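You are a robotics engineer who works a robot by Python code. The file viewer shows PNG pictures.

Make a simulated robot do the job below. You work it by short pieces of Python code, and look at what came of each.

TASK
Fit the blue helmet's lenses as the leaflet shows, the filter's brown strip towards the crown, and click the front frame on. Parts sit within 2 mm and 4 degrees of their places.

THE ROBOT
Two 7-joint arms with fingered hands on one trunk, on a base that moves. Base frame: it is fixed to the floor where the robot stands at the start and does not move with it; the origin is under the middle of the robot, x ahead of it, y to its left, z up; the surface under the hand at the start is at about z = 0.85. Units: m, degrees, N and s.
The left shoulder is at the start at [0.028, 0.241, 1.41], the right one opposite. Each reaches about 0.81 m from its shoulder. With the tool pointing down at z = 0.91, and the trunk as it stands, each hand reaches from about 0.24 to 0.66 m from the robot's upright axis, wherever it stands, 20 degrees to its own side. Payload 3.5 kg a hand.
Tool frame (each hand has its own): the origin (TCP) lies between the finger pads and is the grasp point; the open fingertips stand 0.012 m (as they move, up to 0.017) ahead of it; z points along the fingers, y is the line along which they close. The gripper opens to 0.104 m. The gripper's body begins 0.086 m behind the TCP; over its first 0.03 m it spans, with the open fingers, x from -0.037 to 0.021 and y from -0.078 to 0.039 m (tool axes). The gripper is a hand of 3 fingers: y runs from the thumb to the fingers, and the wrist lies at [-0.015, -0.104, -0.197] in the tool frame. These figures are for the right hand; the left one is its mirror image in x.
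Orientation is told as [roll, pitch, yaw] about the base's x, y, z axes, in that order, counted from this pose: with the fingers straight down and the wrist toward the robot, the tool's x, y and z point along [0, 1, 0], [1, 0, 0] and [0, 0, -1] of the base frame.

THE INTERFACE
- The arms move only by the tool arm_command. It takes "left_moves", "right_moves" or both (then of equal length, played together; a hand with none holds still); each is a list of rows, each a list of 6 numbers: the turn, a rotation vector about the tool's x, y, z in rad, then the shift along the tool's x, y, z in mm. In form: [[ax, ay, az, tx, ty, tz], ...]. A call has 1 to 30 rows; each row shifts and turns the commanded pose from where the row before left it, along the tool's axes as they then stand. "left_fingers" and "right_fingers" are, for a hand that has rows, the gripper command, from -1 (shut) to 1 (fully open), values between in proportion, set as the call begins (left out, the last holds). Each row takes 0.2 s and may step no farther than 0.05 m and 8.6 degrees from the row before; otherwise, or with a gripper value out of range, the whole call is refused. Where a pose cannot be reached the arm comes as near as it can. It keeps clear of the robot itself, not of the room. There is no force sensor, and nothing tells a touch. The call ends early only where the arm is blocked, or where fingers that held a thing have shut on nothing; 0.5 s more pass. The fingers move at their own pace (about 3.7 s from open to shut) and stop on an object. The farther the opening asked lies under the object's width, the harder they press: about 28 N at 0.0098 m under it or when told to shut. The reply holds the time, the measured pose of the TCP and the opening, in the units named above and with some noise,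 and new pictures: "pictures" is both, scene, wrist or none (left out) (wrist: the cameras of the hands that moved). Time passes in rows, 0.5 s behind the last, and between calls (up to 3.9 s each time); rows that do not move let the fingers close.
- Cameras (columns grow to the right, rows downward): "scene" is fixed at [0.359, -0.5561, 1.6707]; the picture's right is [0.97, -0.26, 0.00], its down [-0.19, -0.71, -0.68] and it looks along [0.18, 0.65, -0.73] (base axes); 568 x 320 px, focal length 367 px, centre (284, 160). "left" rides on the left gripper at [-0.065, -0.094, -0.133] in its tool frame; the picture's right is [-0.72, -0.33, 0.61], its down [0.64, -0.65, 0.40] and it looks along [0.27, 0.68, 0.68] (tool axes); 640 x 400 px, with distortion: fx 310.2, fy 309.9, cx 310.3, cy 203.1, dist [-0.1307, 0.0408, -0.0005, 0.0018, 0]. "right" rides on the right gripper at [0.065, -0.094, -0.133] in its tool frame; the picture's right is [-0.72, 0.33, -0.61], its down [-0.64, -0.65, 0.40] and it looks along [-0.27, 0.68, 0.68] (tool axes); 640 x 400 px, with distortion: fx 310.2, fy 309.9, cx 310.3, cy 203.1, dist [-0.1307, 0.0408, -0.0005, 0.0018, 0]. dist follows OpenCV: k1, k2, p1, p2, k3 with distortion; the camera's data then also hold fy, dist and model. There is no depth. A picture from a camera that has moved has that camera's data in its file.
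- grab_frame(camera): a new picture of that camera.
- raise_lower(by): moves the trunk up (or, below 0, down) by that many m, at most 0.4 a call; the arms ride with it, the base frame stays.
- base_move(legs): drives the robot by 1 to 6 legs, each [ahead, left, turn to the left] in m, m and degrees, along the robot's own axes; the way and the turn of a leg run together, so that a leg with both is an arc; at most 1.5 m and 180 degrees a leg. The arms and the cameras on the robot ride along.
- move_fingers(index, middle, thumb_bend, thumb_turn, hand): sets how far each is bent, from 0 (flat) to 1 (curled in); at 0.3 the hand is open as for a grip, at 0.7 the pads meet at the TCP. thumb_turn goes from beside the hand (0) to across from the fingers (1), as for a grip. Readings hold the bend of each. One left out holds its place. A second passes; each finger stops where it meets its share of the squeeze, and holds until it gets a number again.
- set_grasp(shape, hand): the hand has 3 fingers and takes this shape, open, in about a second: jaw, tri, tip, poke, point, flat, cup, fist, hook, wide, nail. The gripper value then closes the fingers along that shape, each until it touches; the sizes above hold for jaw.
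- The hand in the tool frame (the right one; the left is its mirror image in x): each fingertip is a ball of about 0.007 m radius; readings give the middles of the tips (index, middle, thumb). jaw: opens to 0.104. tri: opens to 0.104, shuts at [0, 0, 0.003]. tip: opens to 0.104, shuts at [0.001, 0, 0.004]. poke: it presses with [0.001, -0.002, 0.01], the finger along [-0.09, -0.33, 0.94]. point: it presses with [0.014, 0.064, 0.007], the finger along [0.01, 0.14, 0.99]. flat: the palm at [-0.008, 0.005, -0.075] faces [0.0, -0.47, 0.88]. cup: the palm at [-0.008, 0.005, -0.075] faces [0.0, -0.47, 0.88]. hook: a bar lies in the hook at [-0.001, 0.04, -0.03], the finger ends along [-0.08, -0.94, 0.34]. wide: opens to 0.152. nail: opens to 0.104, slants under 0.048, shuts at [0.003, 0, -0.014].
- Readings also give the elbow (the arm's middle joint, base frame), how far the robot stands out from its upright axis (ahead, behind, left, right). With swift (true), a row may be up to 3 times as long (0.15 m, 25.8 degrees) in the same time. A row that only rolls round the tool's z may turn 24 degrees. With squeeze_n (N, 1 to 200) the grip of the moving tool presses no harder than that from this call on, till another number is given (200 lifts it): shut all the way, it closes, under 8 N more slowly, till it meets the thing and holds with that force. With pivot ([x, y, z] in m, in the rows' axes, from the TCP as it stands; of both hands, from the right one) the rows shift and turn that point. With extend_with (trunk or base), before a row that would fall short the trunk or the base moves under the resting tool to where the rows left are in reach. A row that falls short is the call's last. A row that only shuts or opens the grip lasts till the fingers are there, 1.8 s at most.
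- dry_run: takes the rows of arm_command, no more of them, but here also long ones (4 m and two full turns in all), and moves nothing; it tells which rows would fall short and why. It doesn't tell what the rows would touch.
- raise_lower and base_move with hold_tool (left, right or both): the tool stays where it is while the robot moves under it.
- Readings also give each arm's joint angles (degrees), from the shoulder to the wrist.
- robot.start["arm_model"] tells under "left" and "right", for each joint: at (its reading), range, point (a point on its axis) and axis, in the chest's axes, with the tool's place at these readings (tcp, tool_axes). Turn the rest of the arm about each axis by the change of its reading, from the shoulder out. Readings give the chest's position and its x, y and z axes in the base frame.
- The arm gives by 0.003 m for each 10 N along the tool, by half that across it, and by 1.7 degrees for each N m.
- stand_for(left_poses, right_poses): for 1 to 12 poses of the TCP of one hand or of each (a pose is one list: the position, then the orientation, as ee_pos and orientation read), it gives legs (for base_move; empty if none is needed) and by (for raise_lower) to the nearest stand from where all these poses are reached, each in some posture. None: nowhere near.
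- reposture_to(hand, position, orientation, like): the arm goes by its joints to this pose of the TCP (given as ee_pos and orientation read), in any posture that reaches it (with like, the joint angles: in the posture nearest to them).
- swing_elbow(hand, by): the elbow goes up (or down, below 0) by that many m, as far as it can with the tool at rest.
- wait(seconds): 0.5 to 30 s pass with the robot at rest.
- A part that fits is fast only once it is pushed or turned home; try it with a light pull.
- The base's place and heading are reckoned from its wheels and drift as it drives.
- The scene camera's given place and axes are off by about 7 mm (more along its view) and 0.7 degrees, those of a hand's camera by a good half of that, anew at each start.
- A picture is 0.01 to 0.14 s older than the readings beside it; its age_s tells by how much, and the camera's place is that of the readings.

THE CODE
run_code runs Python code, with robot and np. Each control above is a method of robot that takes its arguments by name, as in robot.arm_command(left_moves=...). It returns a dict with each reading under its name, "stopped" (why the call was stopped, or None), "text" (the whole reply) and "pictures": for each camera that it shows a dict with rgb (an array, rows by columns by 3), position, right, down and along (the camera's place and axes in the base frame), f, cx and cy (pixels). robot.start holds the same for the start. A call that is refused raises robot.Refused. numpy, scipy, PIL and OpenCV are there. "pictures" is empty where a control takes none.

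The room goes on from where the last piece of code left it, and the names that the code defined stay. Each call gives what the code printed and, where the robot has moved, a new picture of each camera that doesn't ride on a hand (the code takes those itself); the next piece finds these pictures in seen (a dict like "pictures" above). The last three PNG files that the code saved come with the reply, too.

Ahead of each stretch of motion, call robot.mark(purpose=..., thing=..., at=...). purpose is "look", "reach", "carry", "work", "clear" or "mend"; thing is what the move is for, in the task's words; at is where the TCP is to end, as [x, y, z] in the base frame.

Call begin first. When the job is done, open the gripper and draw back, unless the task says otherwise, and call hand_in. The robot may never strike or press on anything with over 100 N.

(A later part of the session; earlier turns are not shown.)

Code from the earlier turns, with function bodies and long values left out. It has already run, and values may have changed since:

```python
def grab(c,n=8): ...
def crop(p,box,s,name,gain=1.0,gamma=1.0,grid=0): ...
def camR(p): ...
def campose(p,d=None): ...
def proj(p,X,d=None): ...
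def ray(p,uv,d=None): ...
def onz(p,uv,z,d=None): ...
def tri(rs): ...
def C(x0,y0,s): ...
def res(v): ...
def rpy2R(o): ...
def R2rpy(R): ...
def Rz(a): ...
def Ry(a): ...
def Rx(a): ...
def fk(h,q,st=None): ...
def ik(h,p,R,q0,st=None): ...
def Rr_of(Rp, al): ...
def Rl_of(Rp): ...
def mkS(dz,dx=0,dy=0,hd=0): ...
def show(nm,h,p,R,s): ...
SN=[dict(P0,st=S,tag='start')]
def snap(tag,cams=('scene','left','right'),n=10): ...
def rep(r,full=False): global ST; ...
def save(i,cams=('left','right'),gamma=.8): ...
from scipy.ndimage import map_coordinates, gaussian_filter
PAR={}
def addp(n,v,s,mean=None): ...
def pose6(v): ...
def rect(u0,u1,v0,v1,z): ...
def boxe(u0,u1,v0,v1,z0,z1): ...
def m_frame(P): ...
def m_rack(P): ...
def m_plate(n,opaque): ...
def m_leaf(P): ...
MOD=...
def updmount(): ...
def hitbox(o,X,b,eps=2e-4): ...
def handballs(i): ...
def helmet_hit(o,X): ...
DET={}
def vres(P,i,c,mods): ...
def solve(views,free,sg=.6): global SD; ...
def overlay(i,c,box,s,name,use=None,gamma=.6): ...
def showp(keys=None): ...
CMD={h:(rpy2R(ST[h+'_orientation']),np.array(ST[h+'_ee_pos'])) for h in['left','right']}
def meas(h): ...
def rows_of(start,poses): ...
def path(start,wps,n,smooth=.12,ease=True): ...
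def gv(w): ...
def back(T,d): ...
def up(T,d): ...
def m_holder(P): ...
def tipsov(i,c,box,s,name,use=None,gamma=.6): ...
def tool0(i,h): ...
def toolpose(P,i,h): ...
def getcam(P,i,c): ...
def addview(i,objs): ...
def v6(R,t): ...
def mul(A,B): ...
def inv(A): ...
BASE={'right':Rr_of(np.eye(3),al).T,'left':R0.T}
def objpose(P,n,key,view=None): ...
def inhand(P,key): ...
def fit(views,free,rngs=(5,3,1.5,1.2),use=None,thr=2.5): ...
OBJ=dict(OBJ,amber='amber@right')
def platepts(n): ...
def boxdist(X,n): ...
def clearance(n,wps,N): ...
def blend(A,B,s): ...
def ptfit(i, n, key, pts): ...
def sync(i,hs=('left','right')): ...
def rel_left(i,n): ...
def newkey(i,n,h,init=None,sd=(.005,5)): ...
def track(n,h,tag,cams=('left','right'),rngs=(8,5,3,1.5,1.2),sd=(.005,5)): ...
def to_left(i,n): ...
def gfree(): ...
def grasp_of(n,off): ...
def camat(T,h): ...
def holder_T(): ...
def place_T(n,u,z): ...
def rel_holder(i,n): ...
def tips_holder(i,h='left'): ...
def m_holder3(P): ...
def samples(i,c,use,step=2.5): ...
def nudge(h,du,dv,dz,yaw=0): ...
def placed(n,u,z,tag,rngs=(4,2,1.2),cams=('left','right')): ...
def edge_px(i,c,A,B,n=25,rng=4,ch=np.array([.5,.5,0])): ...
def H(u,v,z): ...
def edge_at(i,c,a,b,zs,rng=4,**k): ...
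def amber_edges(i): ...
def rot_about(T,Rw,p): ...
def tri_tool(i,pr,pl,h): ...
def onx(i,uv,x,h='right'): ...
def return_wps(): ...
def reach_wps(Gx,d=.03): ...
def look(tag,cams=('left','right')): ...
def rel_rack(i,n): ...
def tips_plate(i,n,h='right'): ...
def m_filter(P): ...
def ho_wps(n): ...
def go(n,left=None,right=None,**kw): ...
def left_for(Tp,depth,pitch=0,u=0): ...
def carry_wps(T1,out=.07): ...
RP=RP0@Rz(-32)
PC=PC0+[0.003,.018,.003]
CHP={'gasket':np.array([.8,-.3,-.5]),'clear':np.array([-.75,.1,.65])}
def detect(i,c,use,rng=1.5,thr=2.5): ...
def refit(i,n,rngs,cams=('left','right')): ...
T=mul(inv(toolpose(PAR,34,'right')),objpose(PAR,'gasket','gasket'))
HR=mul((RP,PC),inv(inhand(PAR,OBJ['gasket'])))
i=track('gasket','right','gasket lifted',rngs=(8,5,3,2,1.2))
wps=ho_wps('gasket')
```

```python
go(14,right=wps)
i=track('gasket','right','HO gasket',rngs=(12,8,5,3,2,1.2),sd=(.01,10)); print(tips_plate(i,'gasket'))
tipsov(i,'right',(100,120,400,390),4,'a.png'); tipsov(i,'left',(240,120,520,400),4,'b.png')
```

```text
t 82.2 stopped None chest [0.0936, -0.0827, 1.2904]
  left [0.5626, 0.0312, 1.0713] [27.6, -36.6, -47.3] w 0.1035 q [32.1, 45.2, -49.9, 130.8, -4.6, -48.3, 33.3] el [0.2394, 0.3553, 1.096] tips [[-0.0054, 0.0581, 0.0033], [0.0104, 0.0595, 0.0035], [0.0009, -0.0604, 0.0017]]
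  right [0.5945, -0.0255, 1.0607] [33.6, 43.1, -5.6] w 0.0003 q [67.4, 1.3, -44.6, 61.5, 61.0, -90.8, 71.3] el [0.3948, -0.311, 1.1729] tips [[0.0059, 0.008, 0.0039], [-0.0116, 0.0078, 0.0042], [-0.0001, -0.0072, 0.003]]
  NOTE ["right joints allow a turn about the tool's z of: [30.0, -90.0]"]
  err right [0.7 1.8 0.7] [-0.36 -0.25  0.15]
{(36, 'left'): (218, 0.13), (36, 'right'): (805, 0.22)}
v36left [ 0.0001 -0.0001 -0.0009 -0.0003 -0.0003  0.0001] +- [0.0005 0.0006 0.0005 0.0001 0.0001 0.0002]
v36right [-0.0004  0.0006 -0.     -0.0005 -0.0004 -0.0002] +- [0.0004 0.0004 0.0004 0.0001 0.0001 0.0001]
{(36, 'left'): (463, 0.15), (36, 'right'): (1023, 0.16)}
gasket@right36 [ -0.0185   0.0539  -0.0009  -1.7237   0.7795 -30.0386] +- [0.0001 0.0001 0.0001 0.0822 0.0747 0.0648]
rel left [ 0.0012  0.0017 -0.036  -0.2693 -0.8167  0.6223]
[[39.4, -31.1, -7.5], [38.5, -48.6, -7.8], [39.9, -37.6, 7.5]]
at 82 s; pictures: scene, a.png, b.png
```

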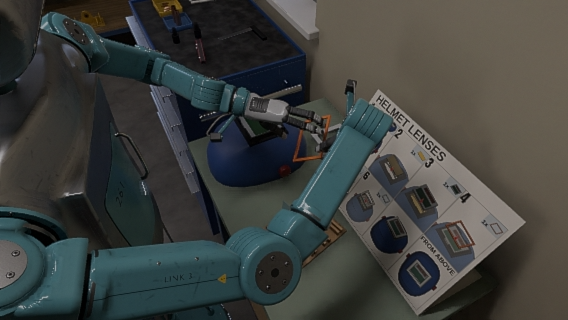

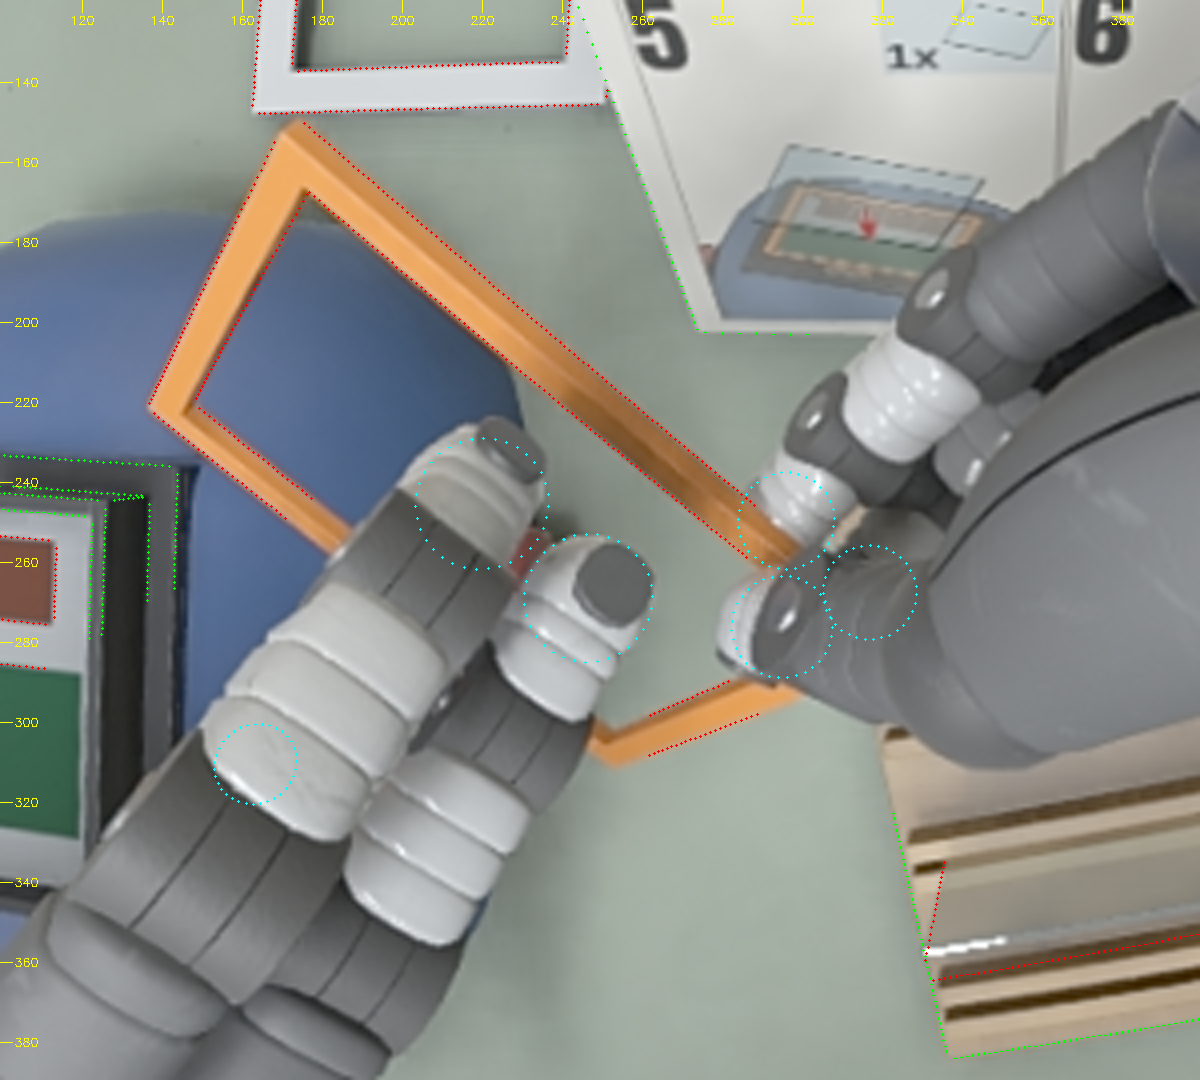

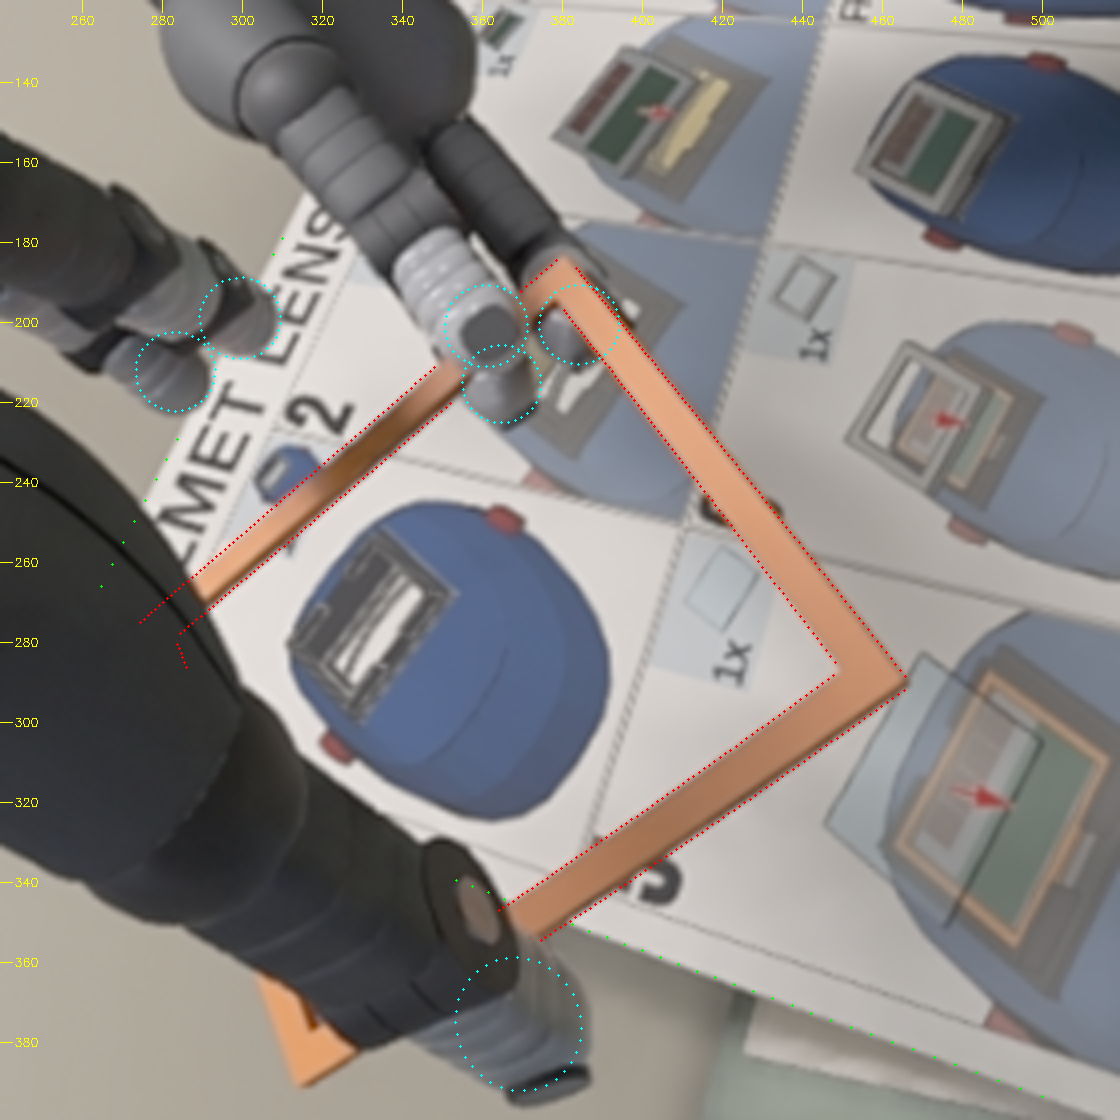

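```python
sync(36)
def left_for(Tp,depth,pitch=0,u=0): return mul(Tp,inv((BASE['left']@Ry(pitch),np.array([.0028,u,depth]))))
TL=left_for(objpose(PAR,'gasket',OBJ['gasket'],36),.0032,.9,0)
robot.mark(purpose='reach',thing='orange gasket',at=[float(x) for x in TL[1]])
go(5,left=[back(TL,.018),TL])
i=track('gasket','right','HO gasket in',rngs=(6,4,2,1.2)); print(tips_plate(i,'gasket','left'))
tipsov(i,'right',(100,120,400,390),4,'a.png'); tipsov(i,'left',(240,120,520,400),4,'b.png')
```

```text
t 83.5 stopped None chest [0.0938, -0.0827, 1.2904]
  left [0.5856, 0.027, 1.0482] [27.7, -38.0, -48.0] w 0.1035 q [30.8, 42.1, -49.8, 122.8, -8.1, -40.7, 34.1] el [0.2385, 0.3458, 1.0846] tips [[-0.0054, 0.0581, 0.0033], [0.0104, 0.0595, 0.0035], [0.0009, -0.0604, 0.0017]]
  right [0.5946, -0.0255, 1.0611] [33.6, 43.1, -5.6] w 0.0003 q [67.4, 1.3, -44.6, 61.6, 61.1, -90.9, 71.3] el [0.3934, -0.3079, 1.1717] tips [[0.0059, 0.008, 0.0039], [-0.0116, 0.0078, 0.0042], [-0.0001, -0.0072, 0.003]]
  NOTE ["left joints allow a turn about the tool's z of: [280.0, -70.0]"]
  err left [ 0.4  0.5 -0.3] [ 0.43  0.26 -0.21]
{(37, 'left'): (192, 0.13), (37, 'right'): (780, 0.22)}
v37left [-0.0002 -0.0002  0.0002  0.0003  0.0003  0.0002] +- [0.0006 0.0006 0.0005 0.0002 0.0001 0.0002]
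v37right [-0.0005  0.0004 -0.0003 -0.0005 -0.0003 -0.0001] +- [0.0004 0.0004 0.0004 0.0001 0.0001 0.0001]
{(37, 'left'): (417, 0.17), (37, 'right'): (891, 0.19)}
gasket@right37 [ -0.0183   0.0537  -0.0009  -1.5757   0.7283 -30.0071] +- [0.0002 0.0001 0.0002 0.1961 0.0949 0.0764]
rel left [ 0.      0.0035 -0.002   0.1189  0.6041  0.441 ]
[[58.0, -9.4, -0.7], [59.5, 6.4, -0.9], [-60.4, -2.1, -0.4]]
at 84 s; pictures: scene, a.png, b.png
```

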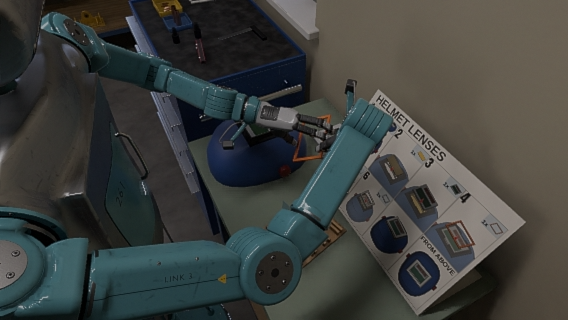

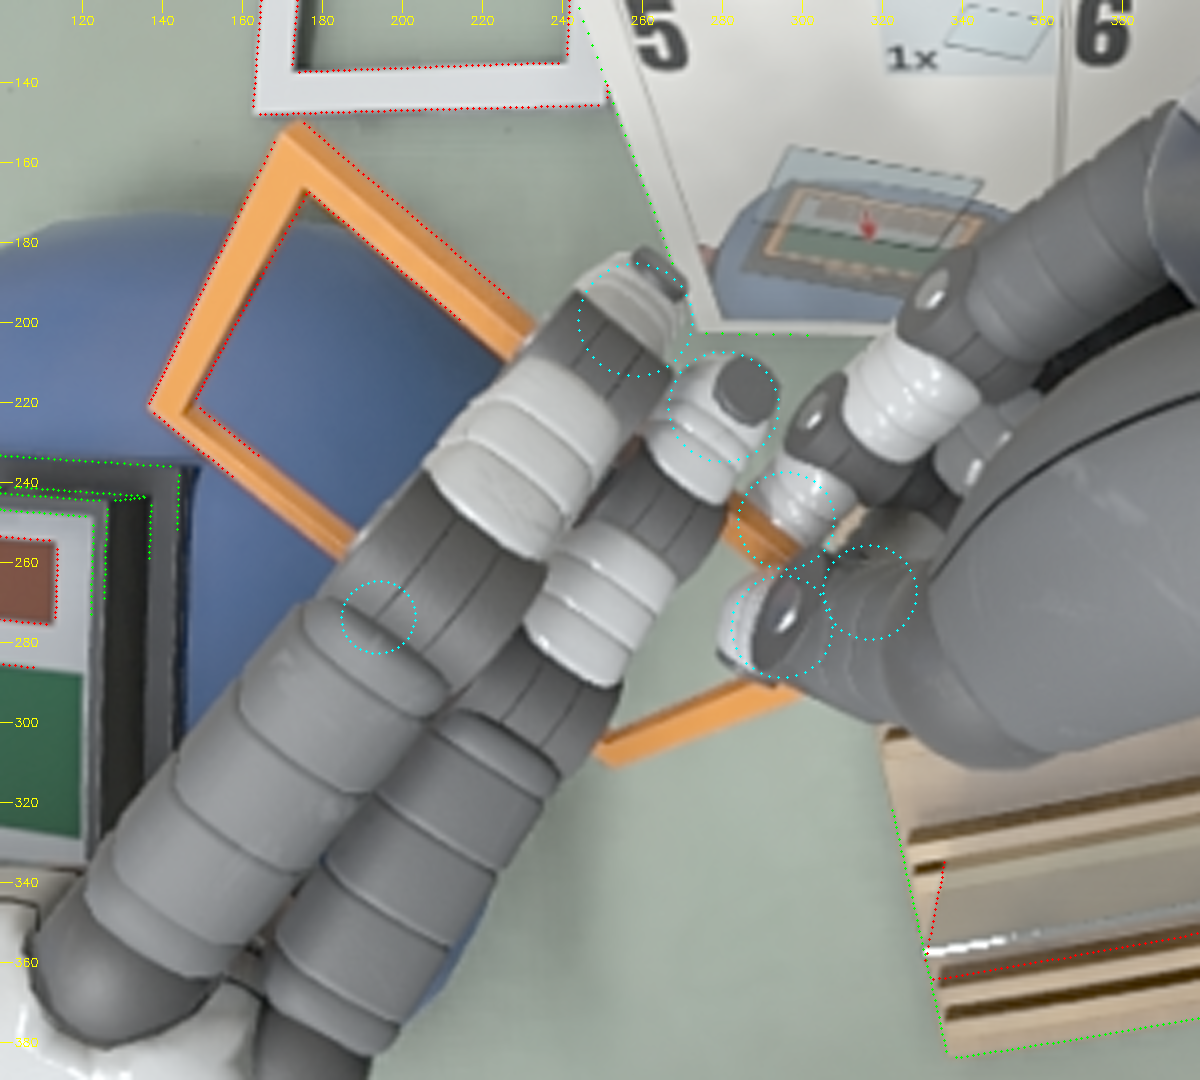

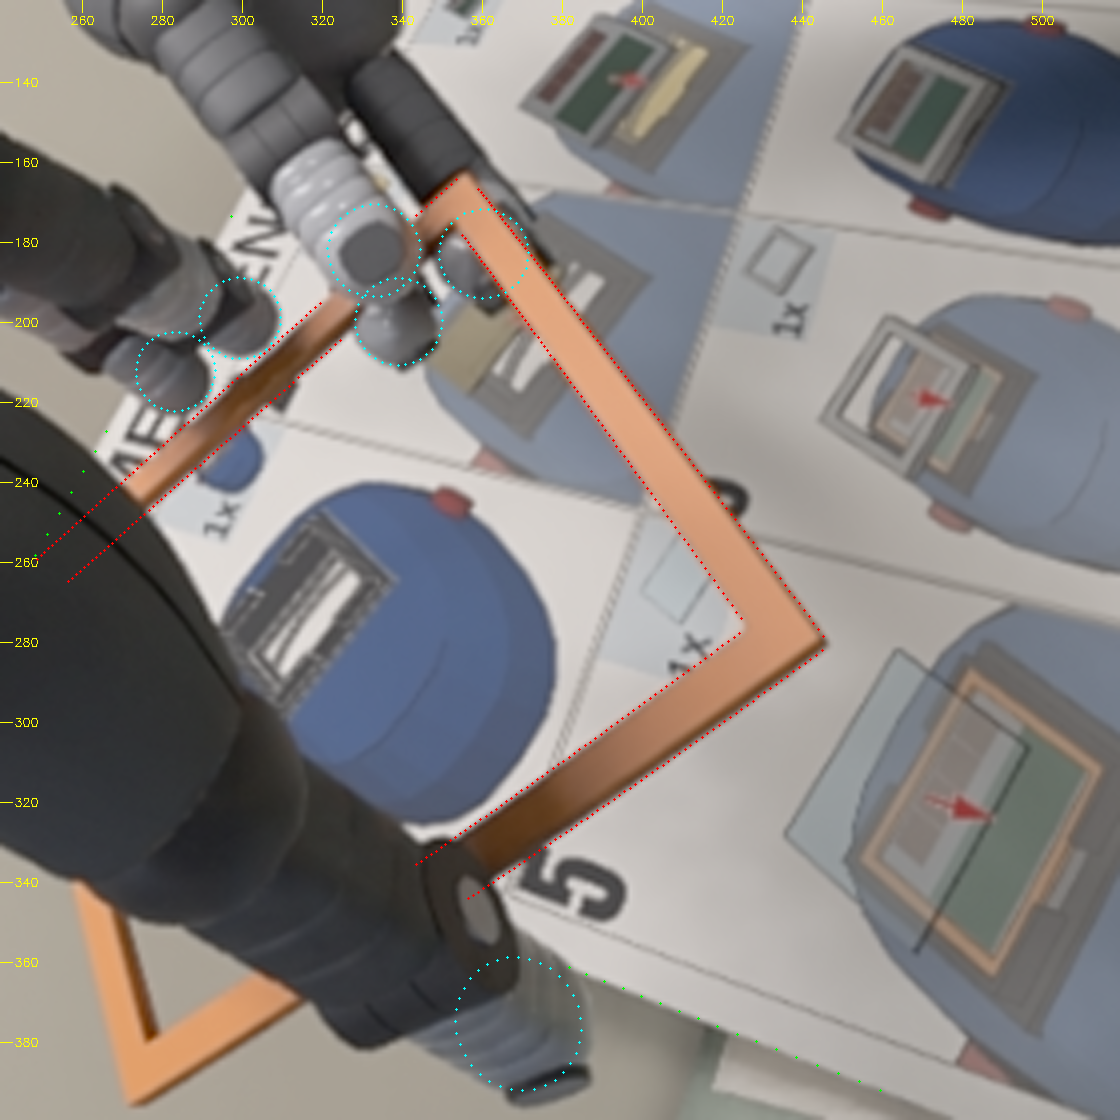

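```python
go(5,left=[back(CMD['left'],.0009)],lf=-1,squeeze_n=6)
i=track('gasket','right','HO gasket closed',rngs=(6,4,2,1.2)); print(tips_plate(i,'gasket','left'))
tipsov(i,'right',(100,120,400,390),4,'a.png'); tipsov(i,'left',(240,120,520,400),4,'b.png')
```

```text
t 85.5 stopped None chest [0.0936, -0.0826, 1.2904]
  left [0.5852, 0.0269, 1.0495] [27.7, -38.0, -48.0] w 0.0906 q [30.7, 42.3, -49.7, 123.1, -8.1, -40.8, 34.1] el [0.2375, 0.3454, 1.0843] tips [[-0.0054, 0.0493, 0.0039], [0.011, 0.0485, 0.0042], [-0.0004, -0.0537, 0.0036]]
  right [0.593, -0.026, 1.0615] [33.6, 43.1, -5.6] w 0.0014 q [67.3, 1.3, -44.6, 61.6, 61.0, -90.8, 71.3] el [0.3932, -0.3104, 1.169] tips [[0.0058, 0.0074, 0.0019], [-0.0104, 0.0067, 0.0036], [-0.0001, -0.008, 0.0035]]
  NOTE ["left joints allow a turn about the tool's z of: [280.0, -70.0]"]
  err left [0.7 0.3 0.3] [ 0.43  0.26 -0.21]
{(38, 'left'): (193, 0.13), (38, 'right'): (767, 0.23)}
v38left [ 0.0002 -0.0001  0.0001 -0.0001  0.0004 -0.0005] +- [0.0006 0.0006 0.0005 0.0002 0.0001 0.0002]
v38right [-0.0002  0.0001  0.0001 -0.0005 -0.0001  0.0001] +- [0.0005 0.0004 0.0004 0.0001 0.0001 0.0001]
{(38, 'left'): (409, 0.17), (38, 'right'): (880, 0.18)}
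gasket@right38 [ -0.02     0.0527  -0.0013  -0.1375  -2.8289 -27.8982] +- [0.0002 0.0001 0.0001 0.1666 0.0988 0.0754]
rel left [-0.0014  0.0014 -0.0036  1.5479 -3.0582  2.41  ]
[[50.3, -9.0, -2.8], [50.2, 7.4, -3.5], [-52.2, 0.5, 2.7]]
at 86 s; pictures: scene, a.png, b.png
```

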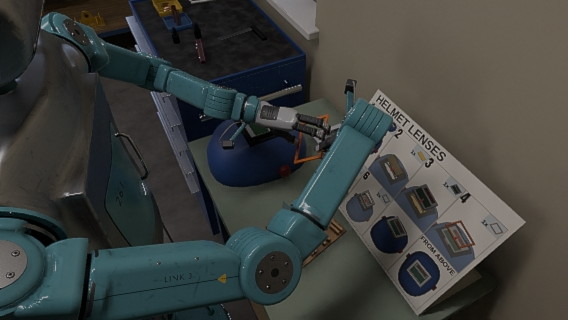

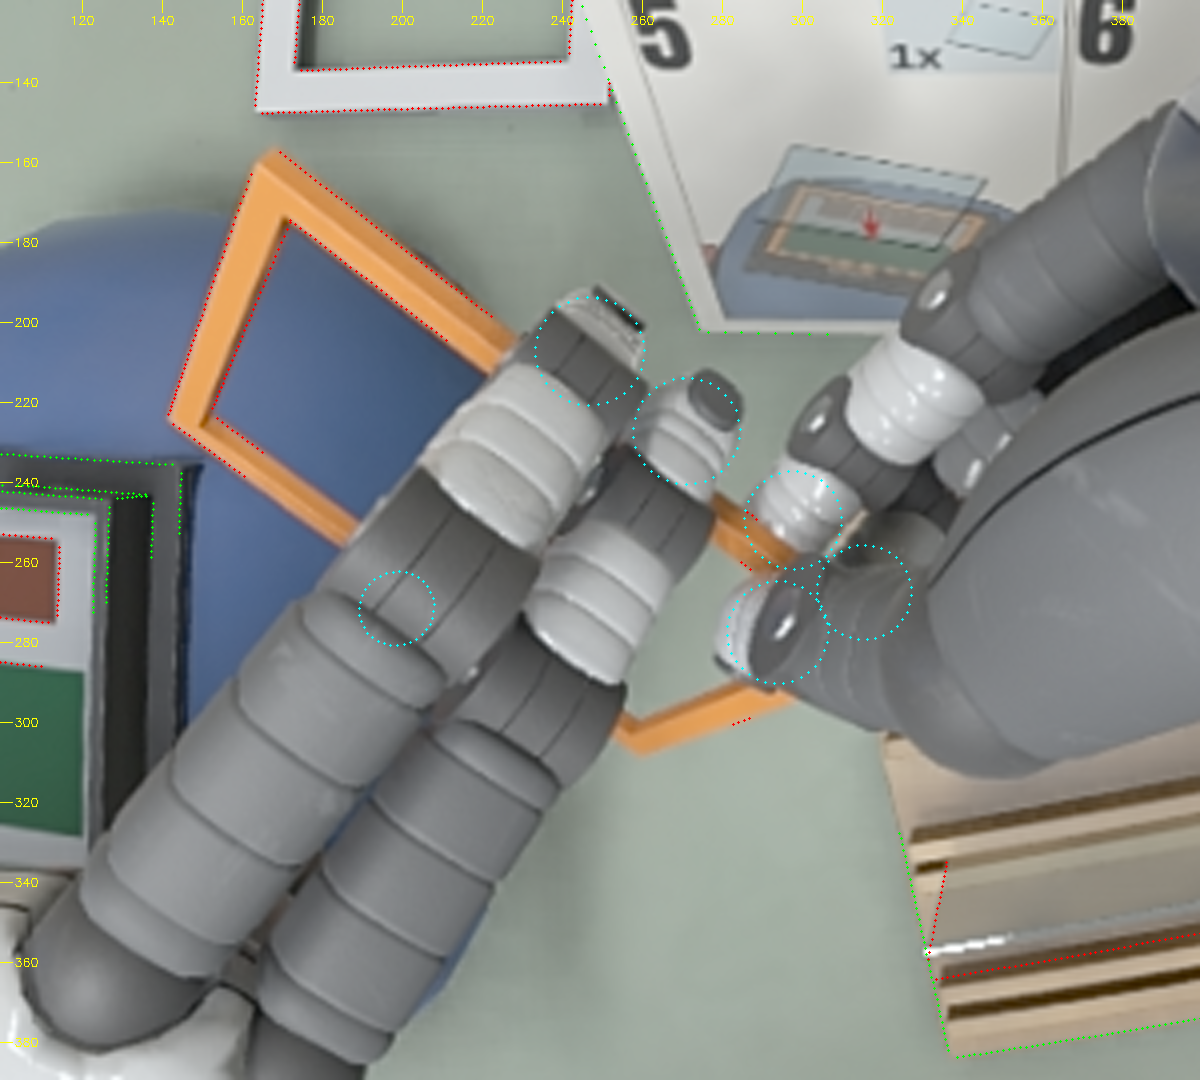

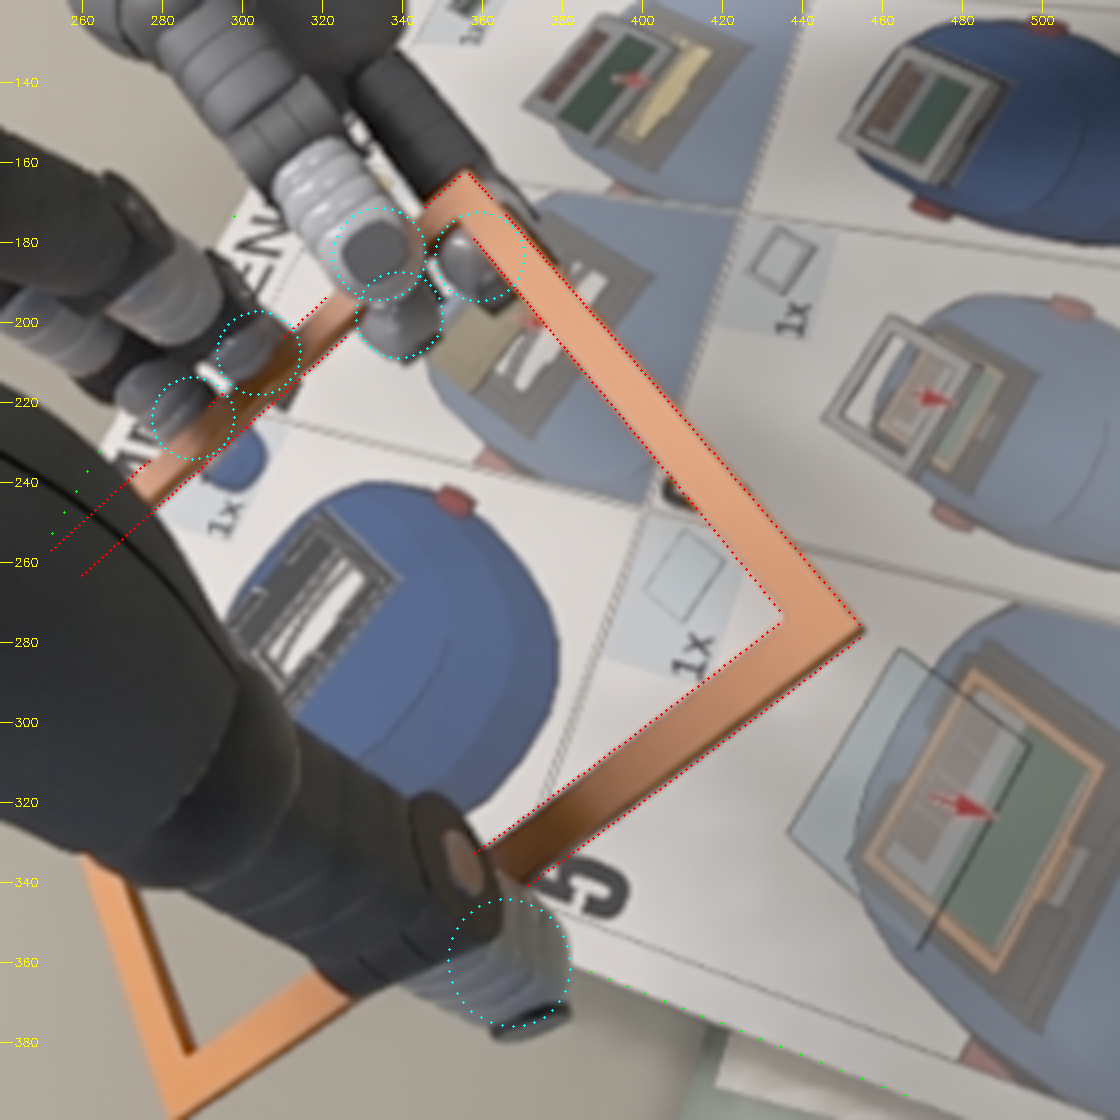

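```python
go(3,lf=-1)
i=track('gasket','right','HO gasket closed 2',rngs=(6,4,2,1.2)); print(tips_plate(i,'gasket','left'))
tipsov(i,'left',(240,120,520,400),4,'b.png')
SN[i]['scene']=grab('scene',10); tipsov(i,'scene',(270,100,350,175),12,'a.png')
```

```text
t 86.2 stopped None chest [0.0937, -0.0826, 1.2904]
  left [0.5851, 0.0269, 1.0493] [27.7, -38.1, -47.8] w 0.0906 q [30.7, 42.3, -49.7, 123.1, -8.1, -40.9, 34.1] el [0.2375, 0.3454, 1.0843] tips [[-0.0054, 0.0493, 0.0039], [0.011, 0.0485, 0.0042], [-0.0004, -0.0537, 0.0036]]
  right [0.5931, -0.0261, 1.0614] [33.6, 43.1, -5.6] w 0.0007 q [67.3, 1.3, -44.6, 61.6, 61.0, -90.8, 71.3] el [0.3932, -0.3104, 1.169] tips [[0.0058, 0.0074, 0.0019], [-0.0104, 0.0067, 0.0036], [-0.0001, -0.008, 0.0035]]
  NOTE ["left joints allow a turn about the tool's z of: [280.0, -70.0]"]
  err left [0.6 0.3 0.1] [ 0.36  0.2  -0.01]
{(39, 'left'): (193, 0.16), (39, 'right'): (765, 0.23)}
v39left [ 0.0006  0.0003 -0.0007 -0.0003  0.0003 -0.0006] +- [0.0006 0.0006 0.0005 0.0002 0.0001 0.0002]
v39right [-0.0003  0.0001  0.0002 -0.0005 -0.0001  0.0002] +- [0.0005 0.0004 0.0004 0.0001 0.0001 0.0001]
{(39, 'left'): (468, 0.18), (39, 'right'): (878, 0.19)}
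gasket@right39 [ -0.0202   0.0527  -0.0013   0.1368  -2.7816 -27.9259] +- [0.0002 0.0001 0.0001 0.1442 0.0982 0.0656]
rel left [-0.0013  0.0014 -0.0037  1.8062 -3.0317  2.3214]
[[50.2, -9.0, -2.6], [50.1, 7.4, -3.4], [-52.3, 0.4, 2.8]]
at 86 s; pictures: scene, b.png, a.png
```

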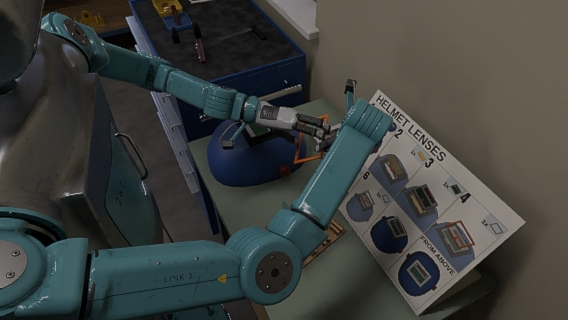

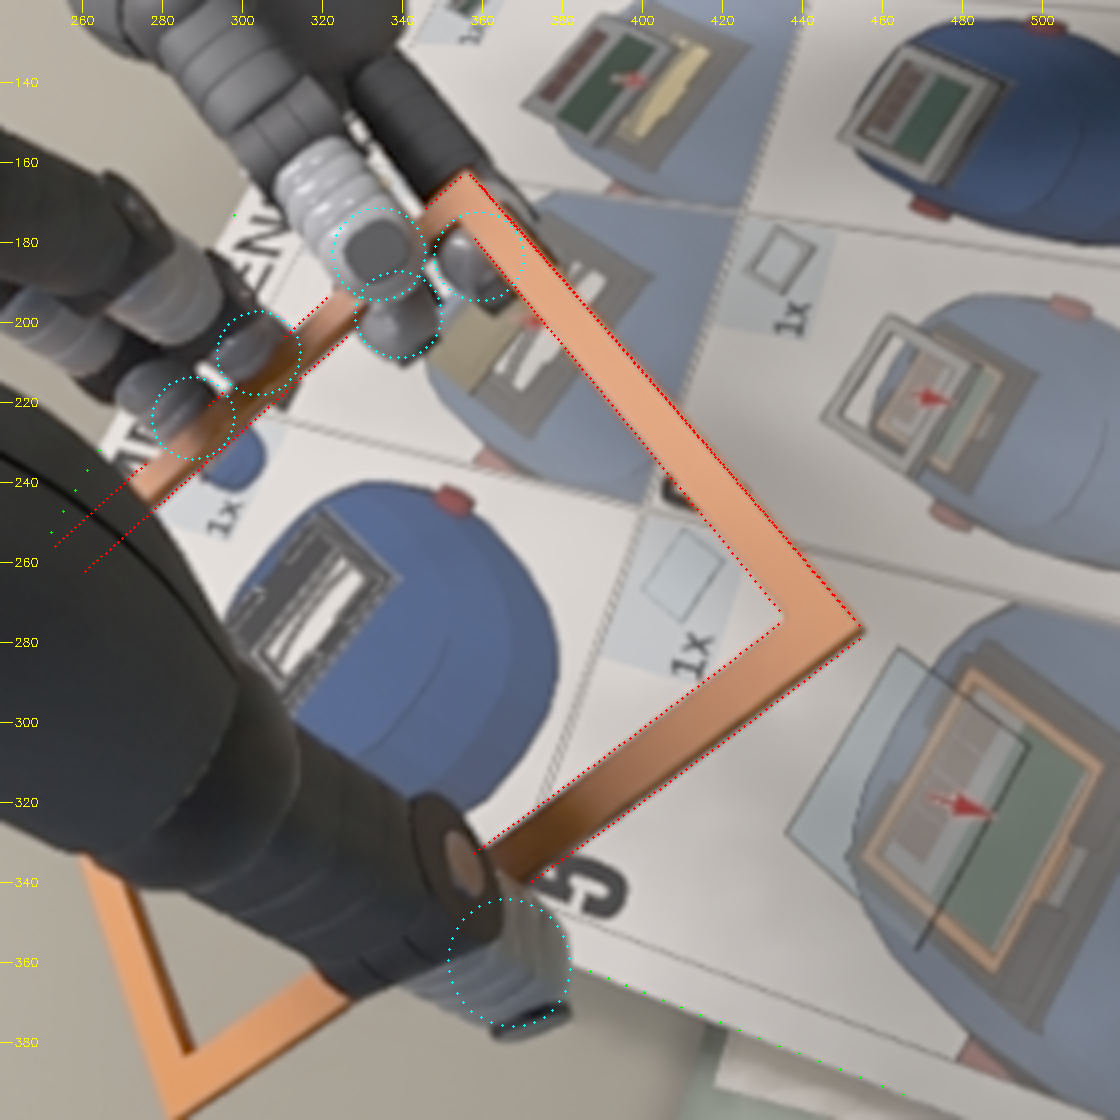

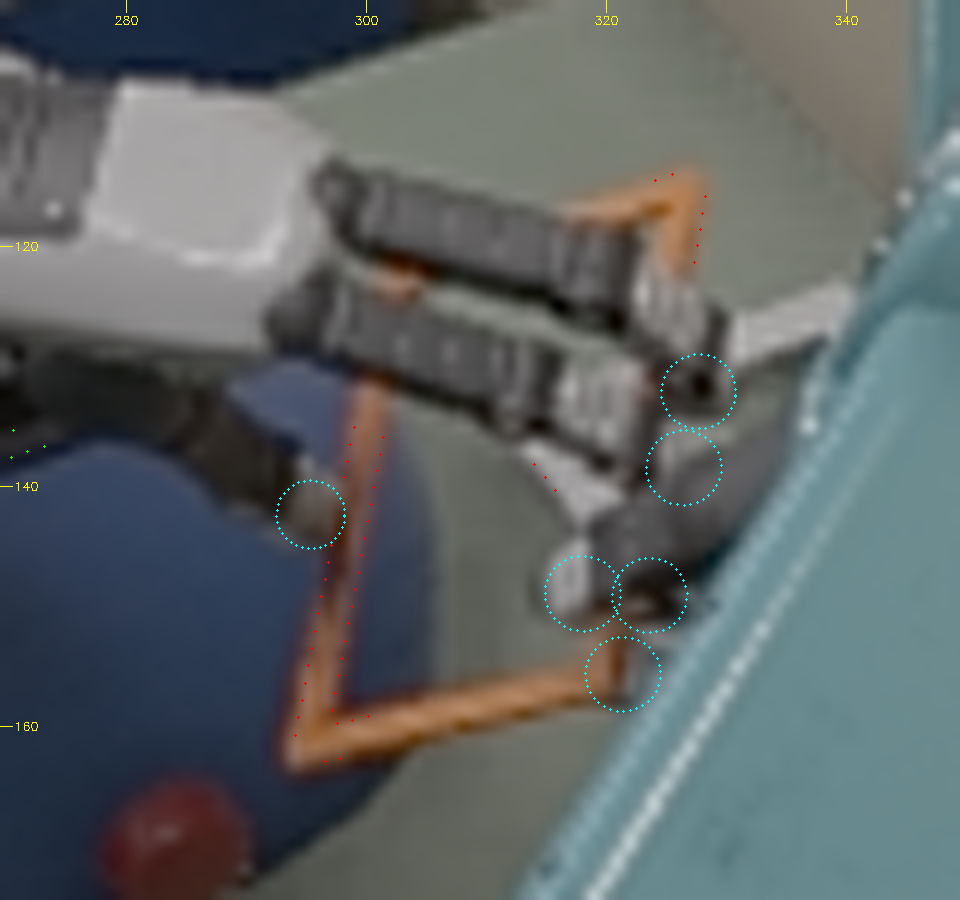

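```python
R,t=CMD['left']; Rg_,tg_=objpose(PAR,'gasket',OBJ['gasket'],39)
w1=rot_about(CMD['left'],Rg_@Ry(-1.8)@Rg_.T,t+R@[0,.047,.003]); w2=(w1[0],w1[1]+Rg_@[.0015,0,0])
print(Rg_.T@(w1[1]+w1[0]@[0,-.053,.003]-(t+R@[0,-.053,.003])))
go(3,left=[w1,w2]); go(3,lf=-1,squeeze_n=8)
i=track('gasket','right','HO gasket closed 3',rngs=(6,4,2,1.2)); print(tips_plate(i,'gasket','left'))
tipsov(i,'left',(240,120,520,400),4,'b.png')
```

```text
[-0.0001  0.     -0.0031]
t 87.2 stopped None chest [0.0937, -0.0827, 1.2904]
  left [0.5881, 0.0258, 1.0511] [28.2, -39.8, -48.8] w 0.09 q [29.4, 42.0, -48.8, 122.2, -10.1, -37.9, 34.9] el [0.2342, 0.343, 1.0792] tips [[-0.0054, 0.0493, 0.0039], [0.011, 0.0485, 0.0042], [-0.0004, -0.0534, 0.0035]]
  right [0.5943, -0.0264, 1.0606] [33.6, 43.0, -5.7] w 0.0007 q [67.4, 1.3, -44.6, 61.6, 61.0, -90.9, 71.3] el [0.3934, -0.3085, 1.1724] tips [[0.0058, 0.0074, 0.0019], [-0.0104, 0.0067, 0.0036], [-0.0001, -0.008, 0.0035]]
  NOTE ["left joints allow a turn about the tool's z of: [70.0, -70.0]"]
  err left [1.8 0.1 2. ] [ 0.1   0.27 -0.04]
t 87.9 stopped None chest [0.0937, -0.0826, 1.2904]
  left [0.5881, 0.0257, 1.0513] [28.4, -39.9, -49.1] w 0.0909 q [29.4, 41.9, -48.8, 122.2, -10.1, -37.9, 34.9] el [0.2342, 0.343, 1.0792] tips [[-0.0063, 0.048, 0.0039], [0.0108, 0.0476, 0.0047], [0.0008, -0.0537, 0.0027]]
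  right [0.5942, -0.0264, 1.0605] [33.6, 43.0, -5.7] w 0.0007 q [67.4, 1.3, -44.6, 61.6, 61.1, -90.9, 71.3] el [0.3931, -0.3088, 1.1729] tips [[0.0058, 0.0074, 0.0019], [-0.0104, 0.0067, 0.0036], [-0.0001, -0.008, 0.0035]]
  NOTE ["left joints allow a turn about the tool's z of: [70.0, -70.0]"]
  err left [ 1.8 -0.   2.2] [ 0.13  0.09 -0.21]
{(40, 'left'): (155, 0.13), (40, 'right'): (763, 0.23)}
v40left [ 0.0001 -0.0003  0.0003  0.0006  0.0006  0.0004] +- [0.0006 0.0007 0.0005 0.0002 0.0002 0.0002]
v40right [ 0.0005  0.0013 -0.0005 -0.0002 -0.0003  0.0004] +- [0.0005 0.0004 0.0004 0.0001 0.0001 0.0001]
{(40, 'left'): (378, 0.19), (40, 'right'): (858, 0.21)}
gasket@right40 [ -0.0175   0.0531  -0.0021  -0.3114  -4.8515 -28.5758] +- [0.0002 0.0002 0.0001 0.1163 0.0991 0.082 ]
rel left [-0.0025  0.0017 -0.0033  1.4031 -3.0629  1.6079]
[[50.2, -9.5, -3.1], [50.2, 7.6, -4.3], [-51.1, 0.6, 3.3]]
at 88 s; pictures: scene, b.png
```

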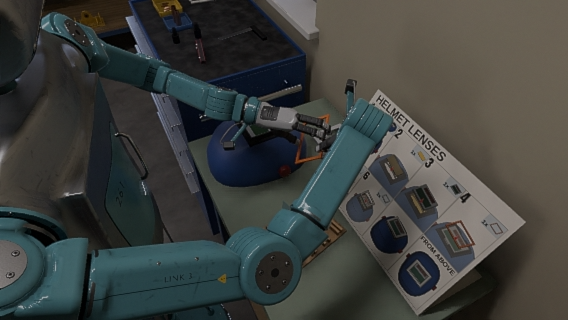

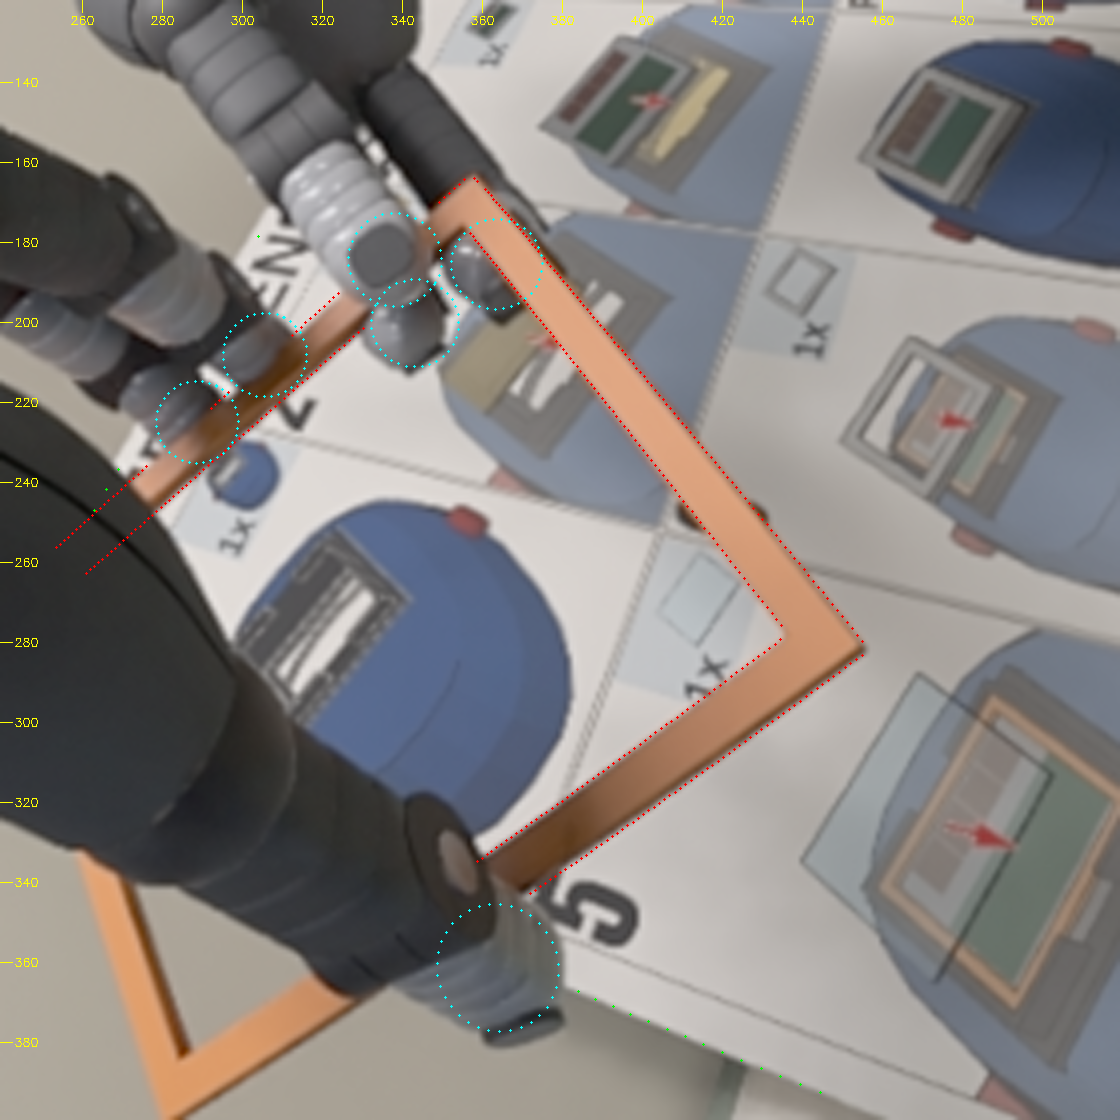

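```python
robot.mark(purpose='clear',thing='orange gasket',at=[float(x) for x in CMD['right'][1]])
to_left(40,'gasket')
go(1,rf=gv(.022))
i=track('gasket','left','gasket released by right',rngs=(6,4,2,1.2)); print(tips_plate(i,'gasket','left'),tips_plate(i,'gasket'))
tipsov(i,'right',(100,120,400,390),4,'a.png'); tipsov(i,'left',(240,120,520,400),4,'b.png')
```

```text
t 89.5 stopped None chest [0.0937, -0.0826, 1.2904]
  left [0.588, 0.0256, 1.0513] [28.3, -39.9, -49.1] w 0.0908 q [29.4, 41.9, -48.8, 122.2, -10.1, -37.9, 35.0] el [0.2342, 0.343, 1.0792] tips [[-0.0067, 0.0481, 0.0053], [0.0108, 0.0476, 0.0047], [0.0008, -0.0537, 0.0027]]
  right [0.5942, -0.0262, 1.0604] [33.9, 43.1, -5.6] w 0.0219 q [67.4, 1.3, -44.6, 61.6, 61.1, -90.9, 71.3] el [0.395, -0.3105, 1.1714] tips [[0.0064, 0.0177, 0.0039], [-0.0114, 0.0183, 0.0035], [0.0005, -0.02, 0.0024]]
  NOTE ["right joints allow a turn about the tool's z of: [30.0, -90.0]"]
  err right [-0.1  0.5  0.1] [ 0.18 -0.06 -0.17]
{(41, 'left'): (158, 0.21), (41, 'right'): (739, 0.21)}
v41left [ 0.0002 -0.0004  0.0004  0.0007  0.0007  0.0004] +- [0.0006 0.0007 0.0005 0.0002 0.0002 0.0002]
v41right [-0.0005  0.0008  0.     -0.0003 -0.0006  0.0002] +- [0.0005 0.0004 0.0004 0.0001 0.0001 0.0001]
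{(41, 'left'): (398, 0.2), (41, 'right'): (841, 0.2)}
gasket@left41 [-0.0025  0.0015 -0.0033  0.4013 -3.1536  2.0709] +- [0.0001 0.     0.0002 0.0905 0.1113 0.0736]
rel left [-0.0025  0.0015 -0.0033  0.4013 -3.1536  2.0709]
[[50.1, -10.1, -4.7], [50.3, 7.4, -4.2], [-51.1, 1.2, 3.4]] [[35.3, -31.4, -19.7], [34.4, -49.2, -20.7], [39.7, -38.3, 17.6]]
at 90 s; pictures: scene, a.png, b.png
```

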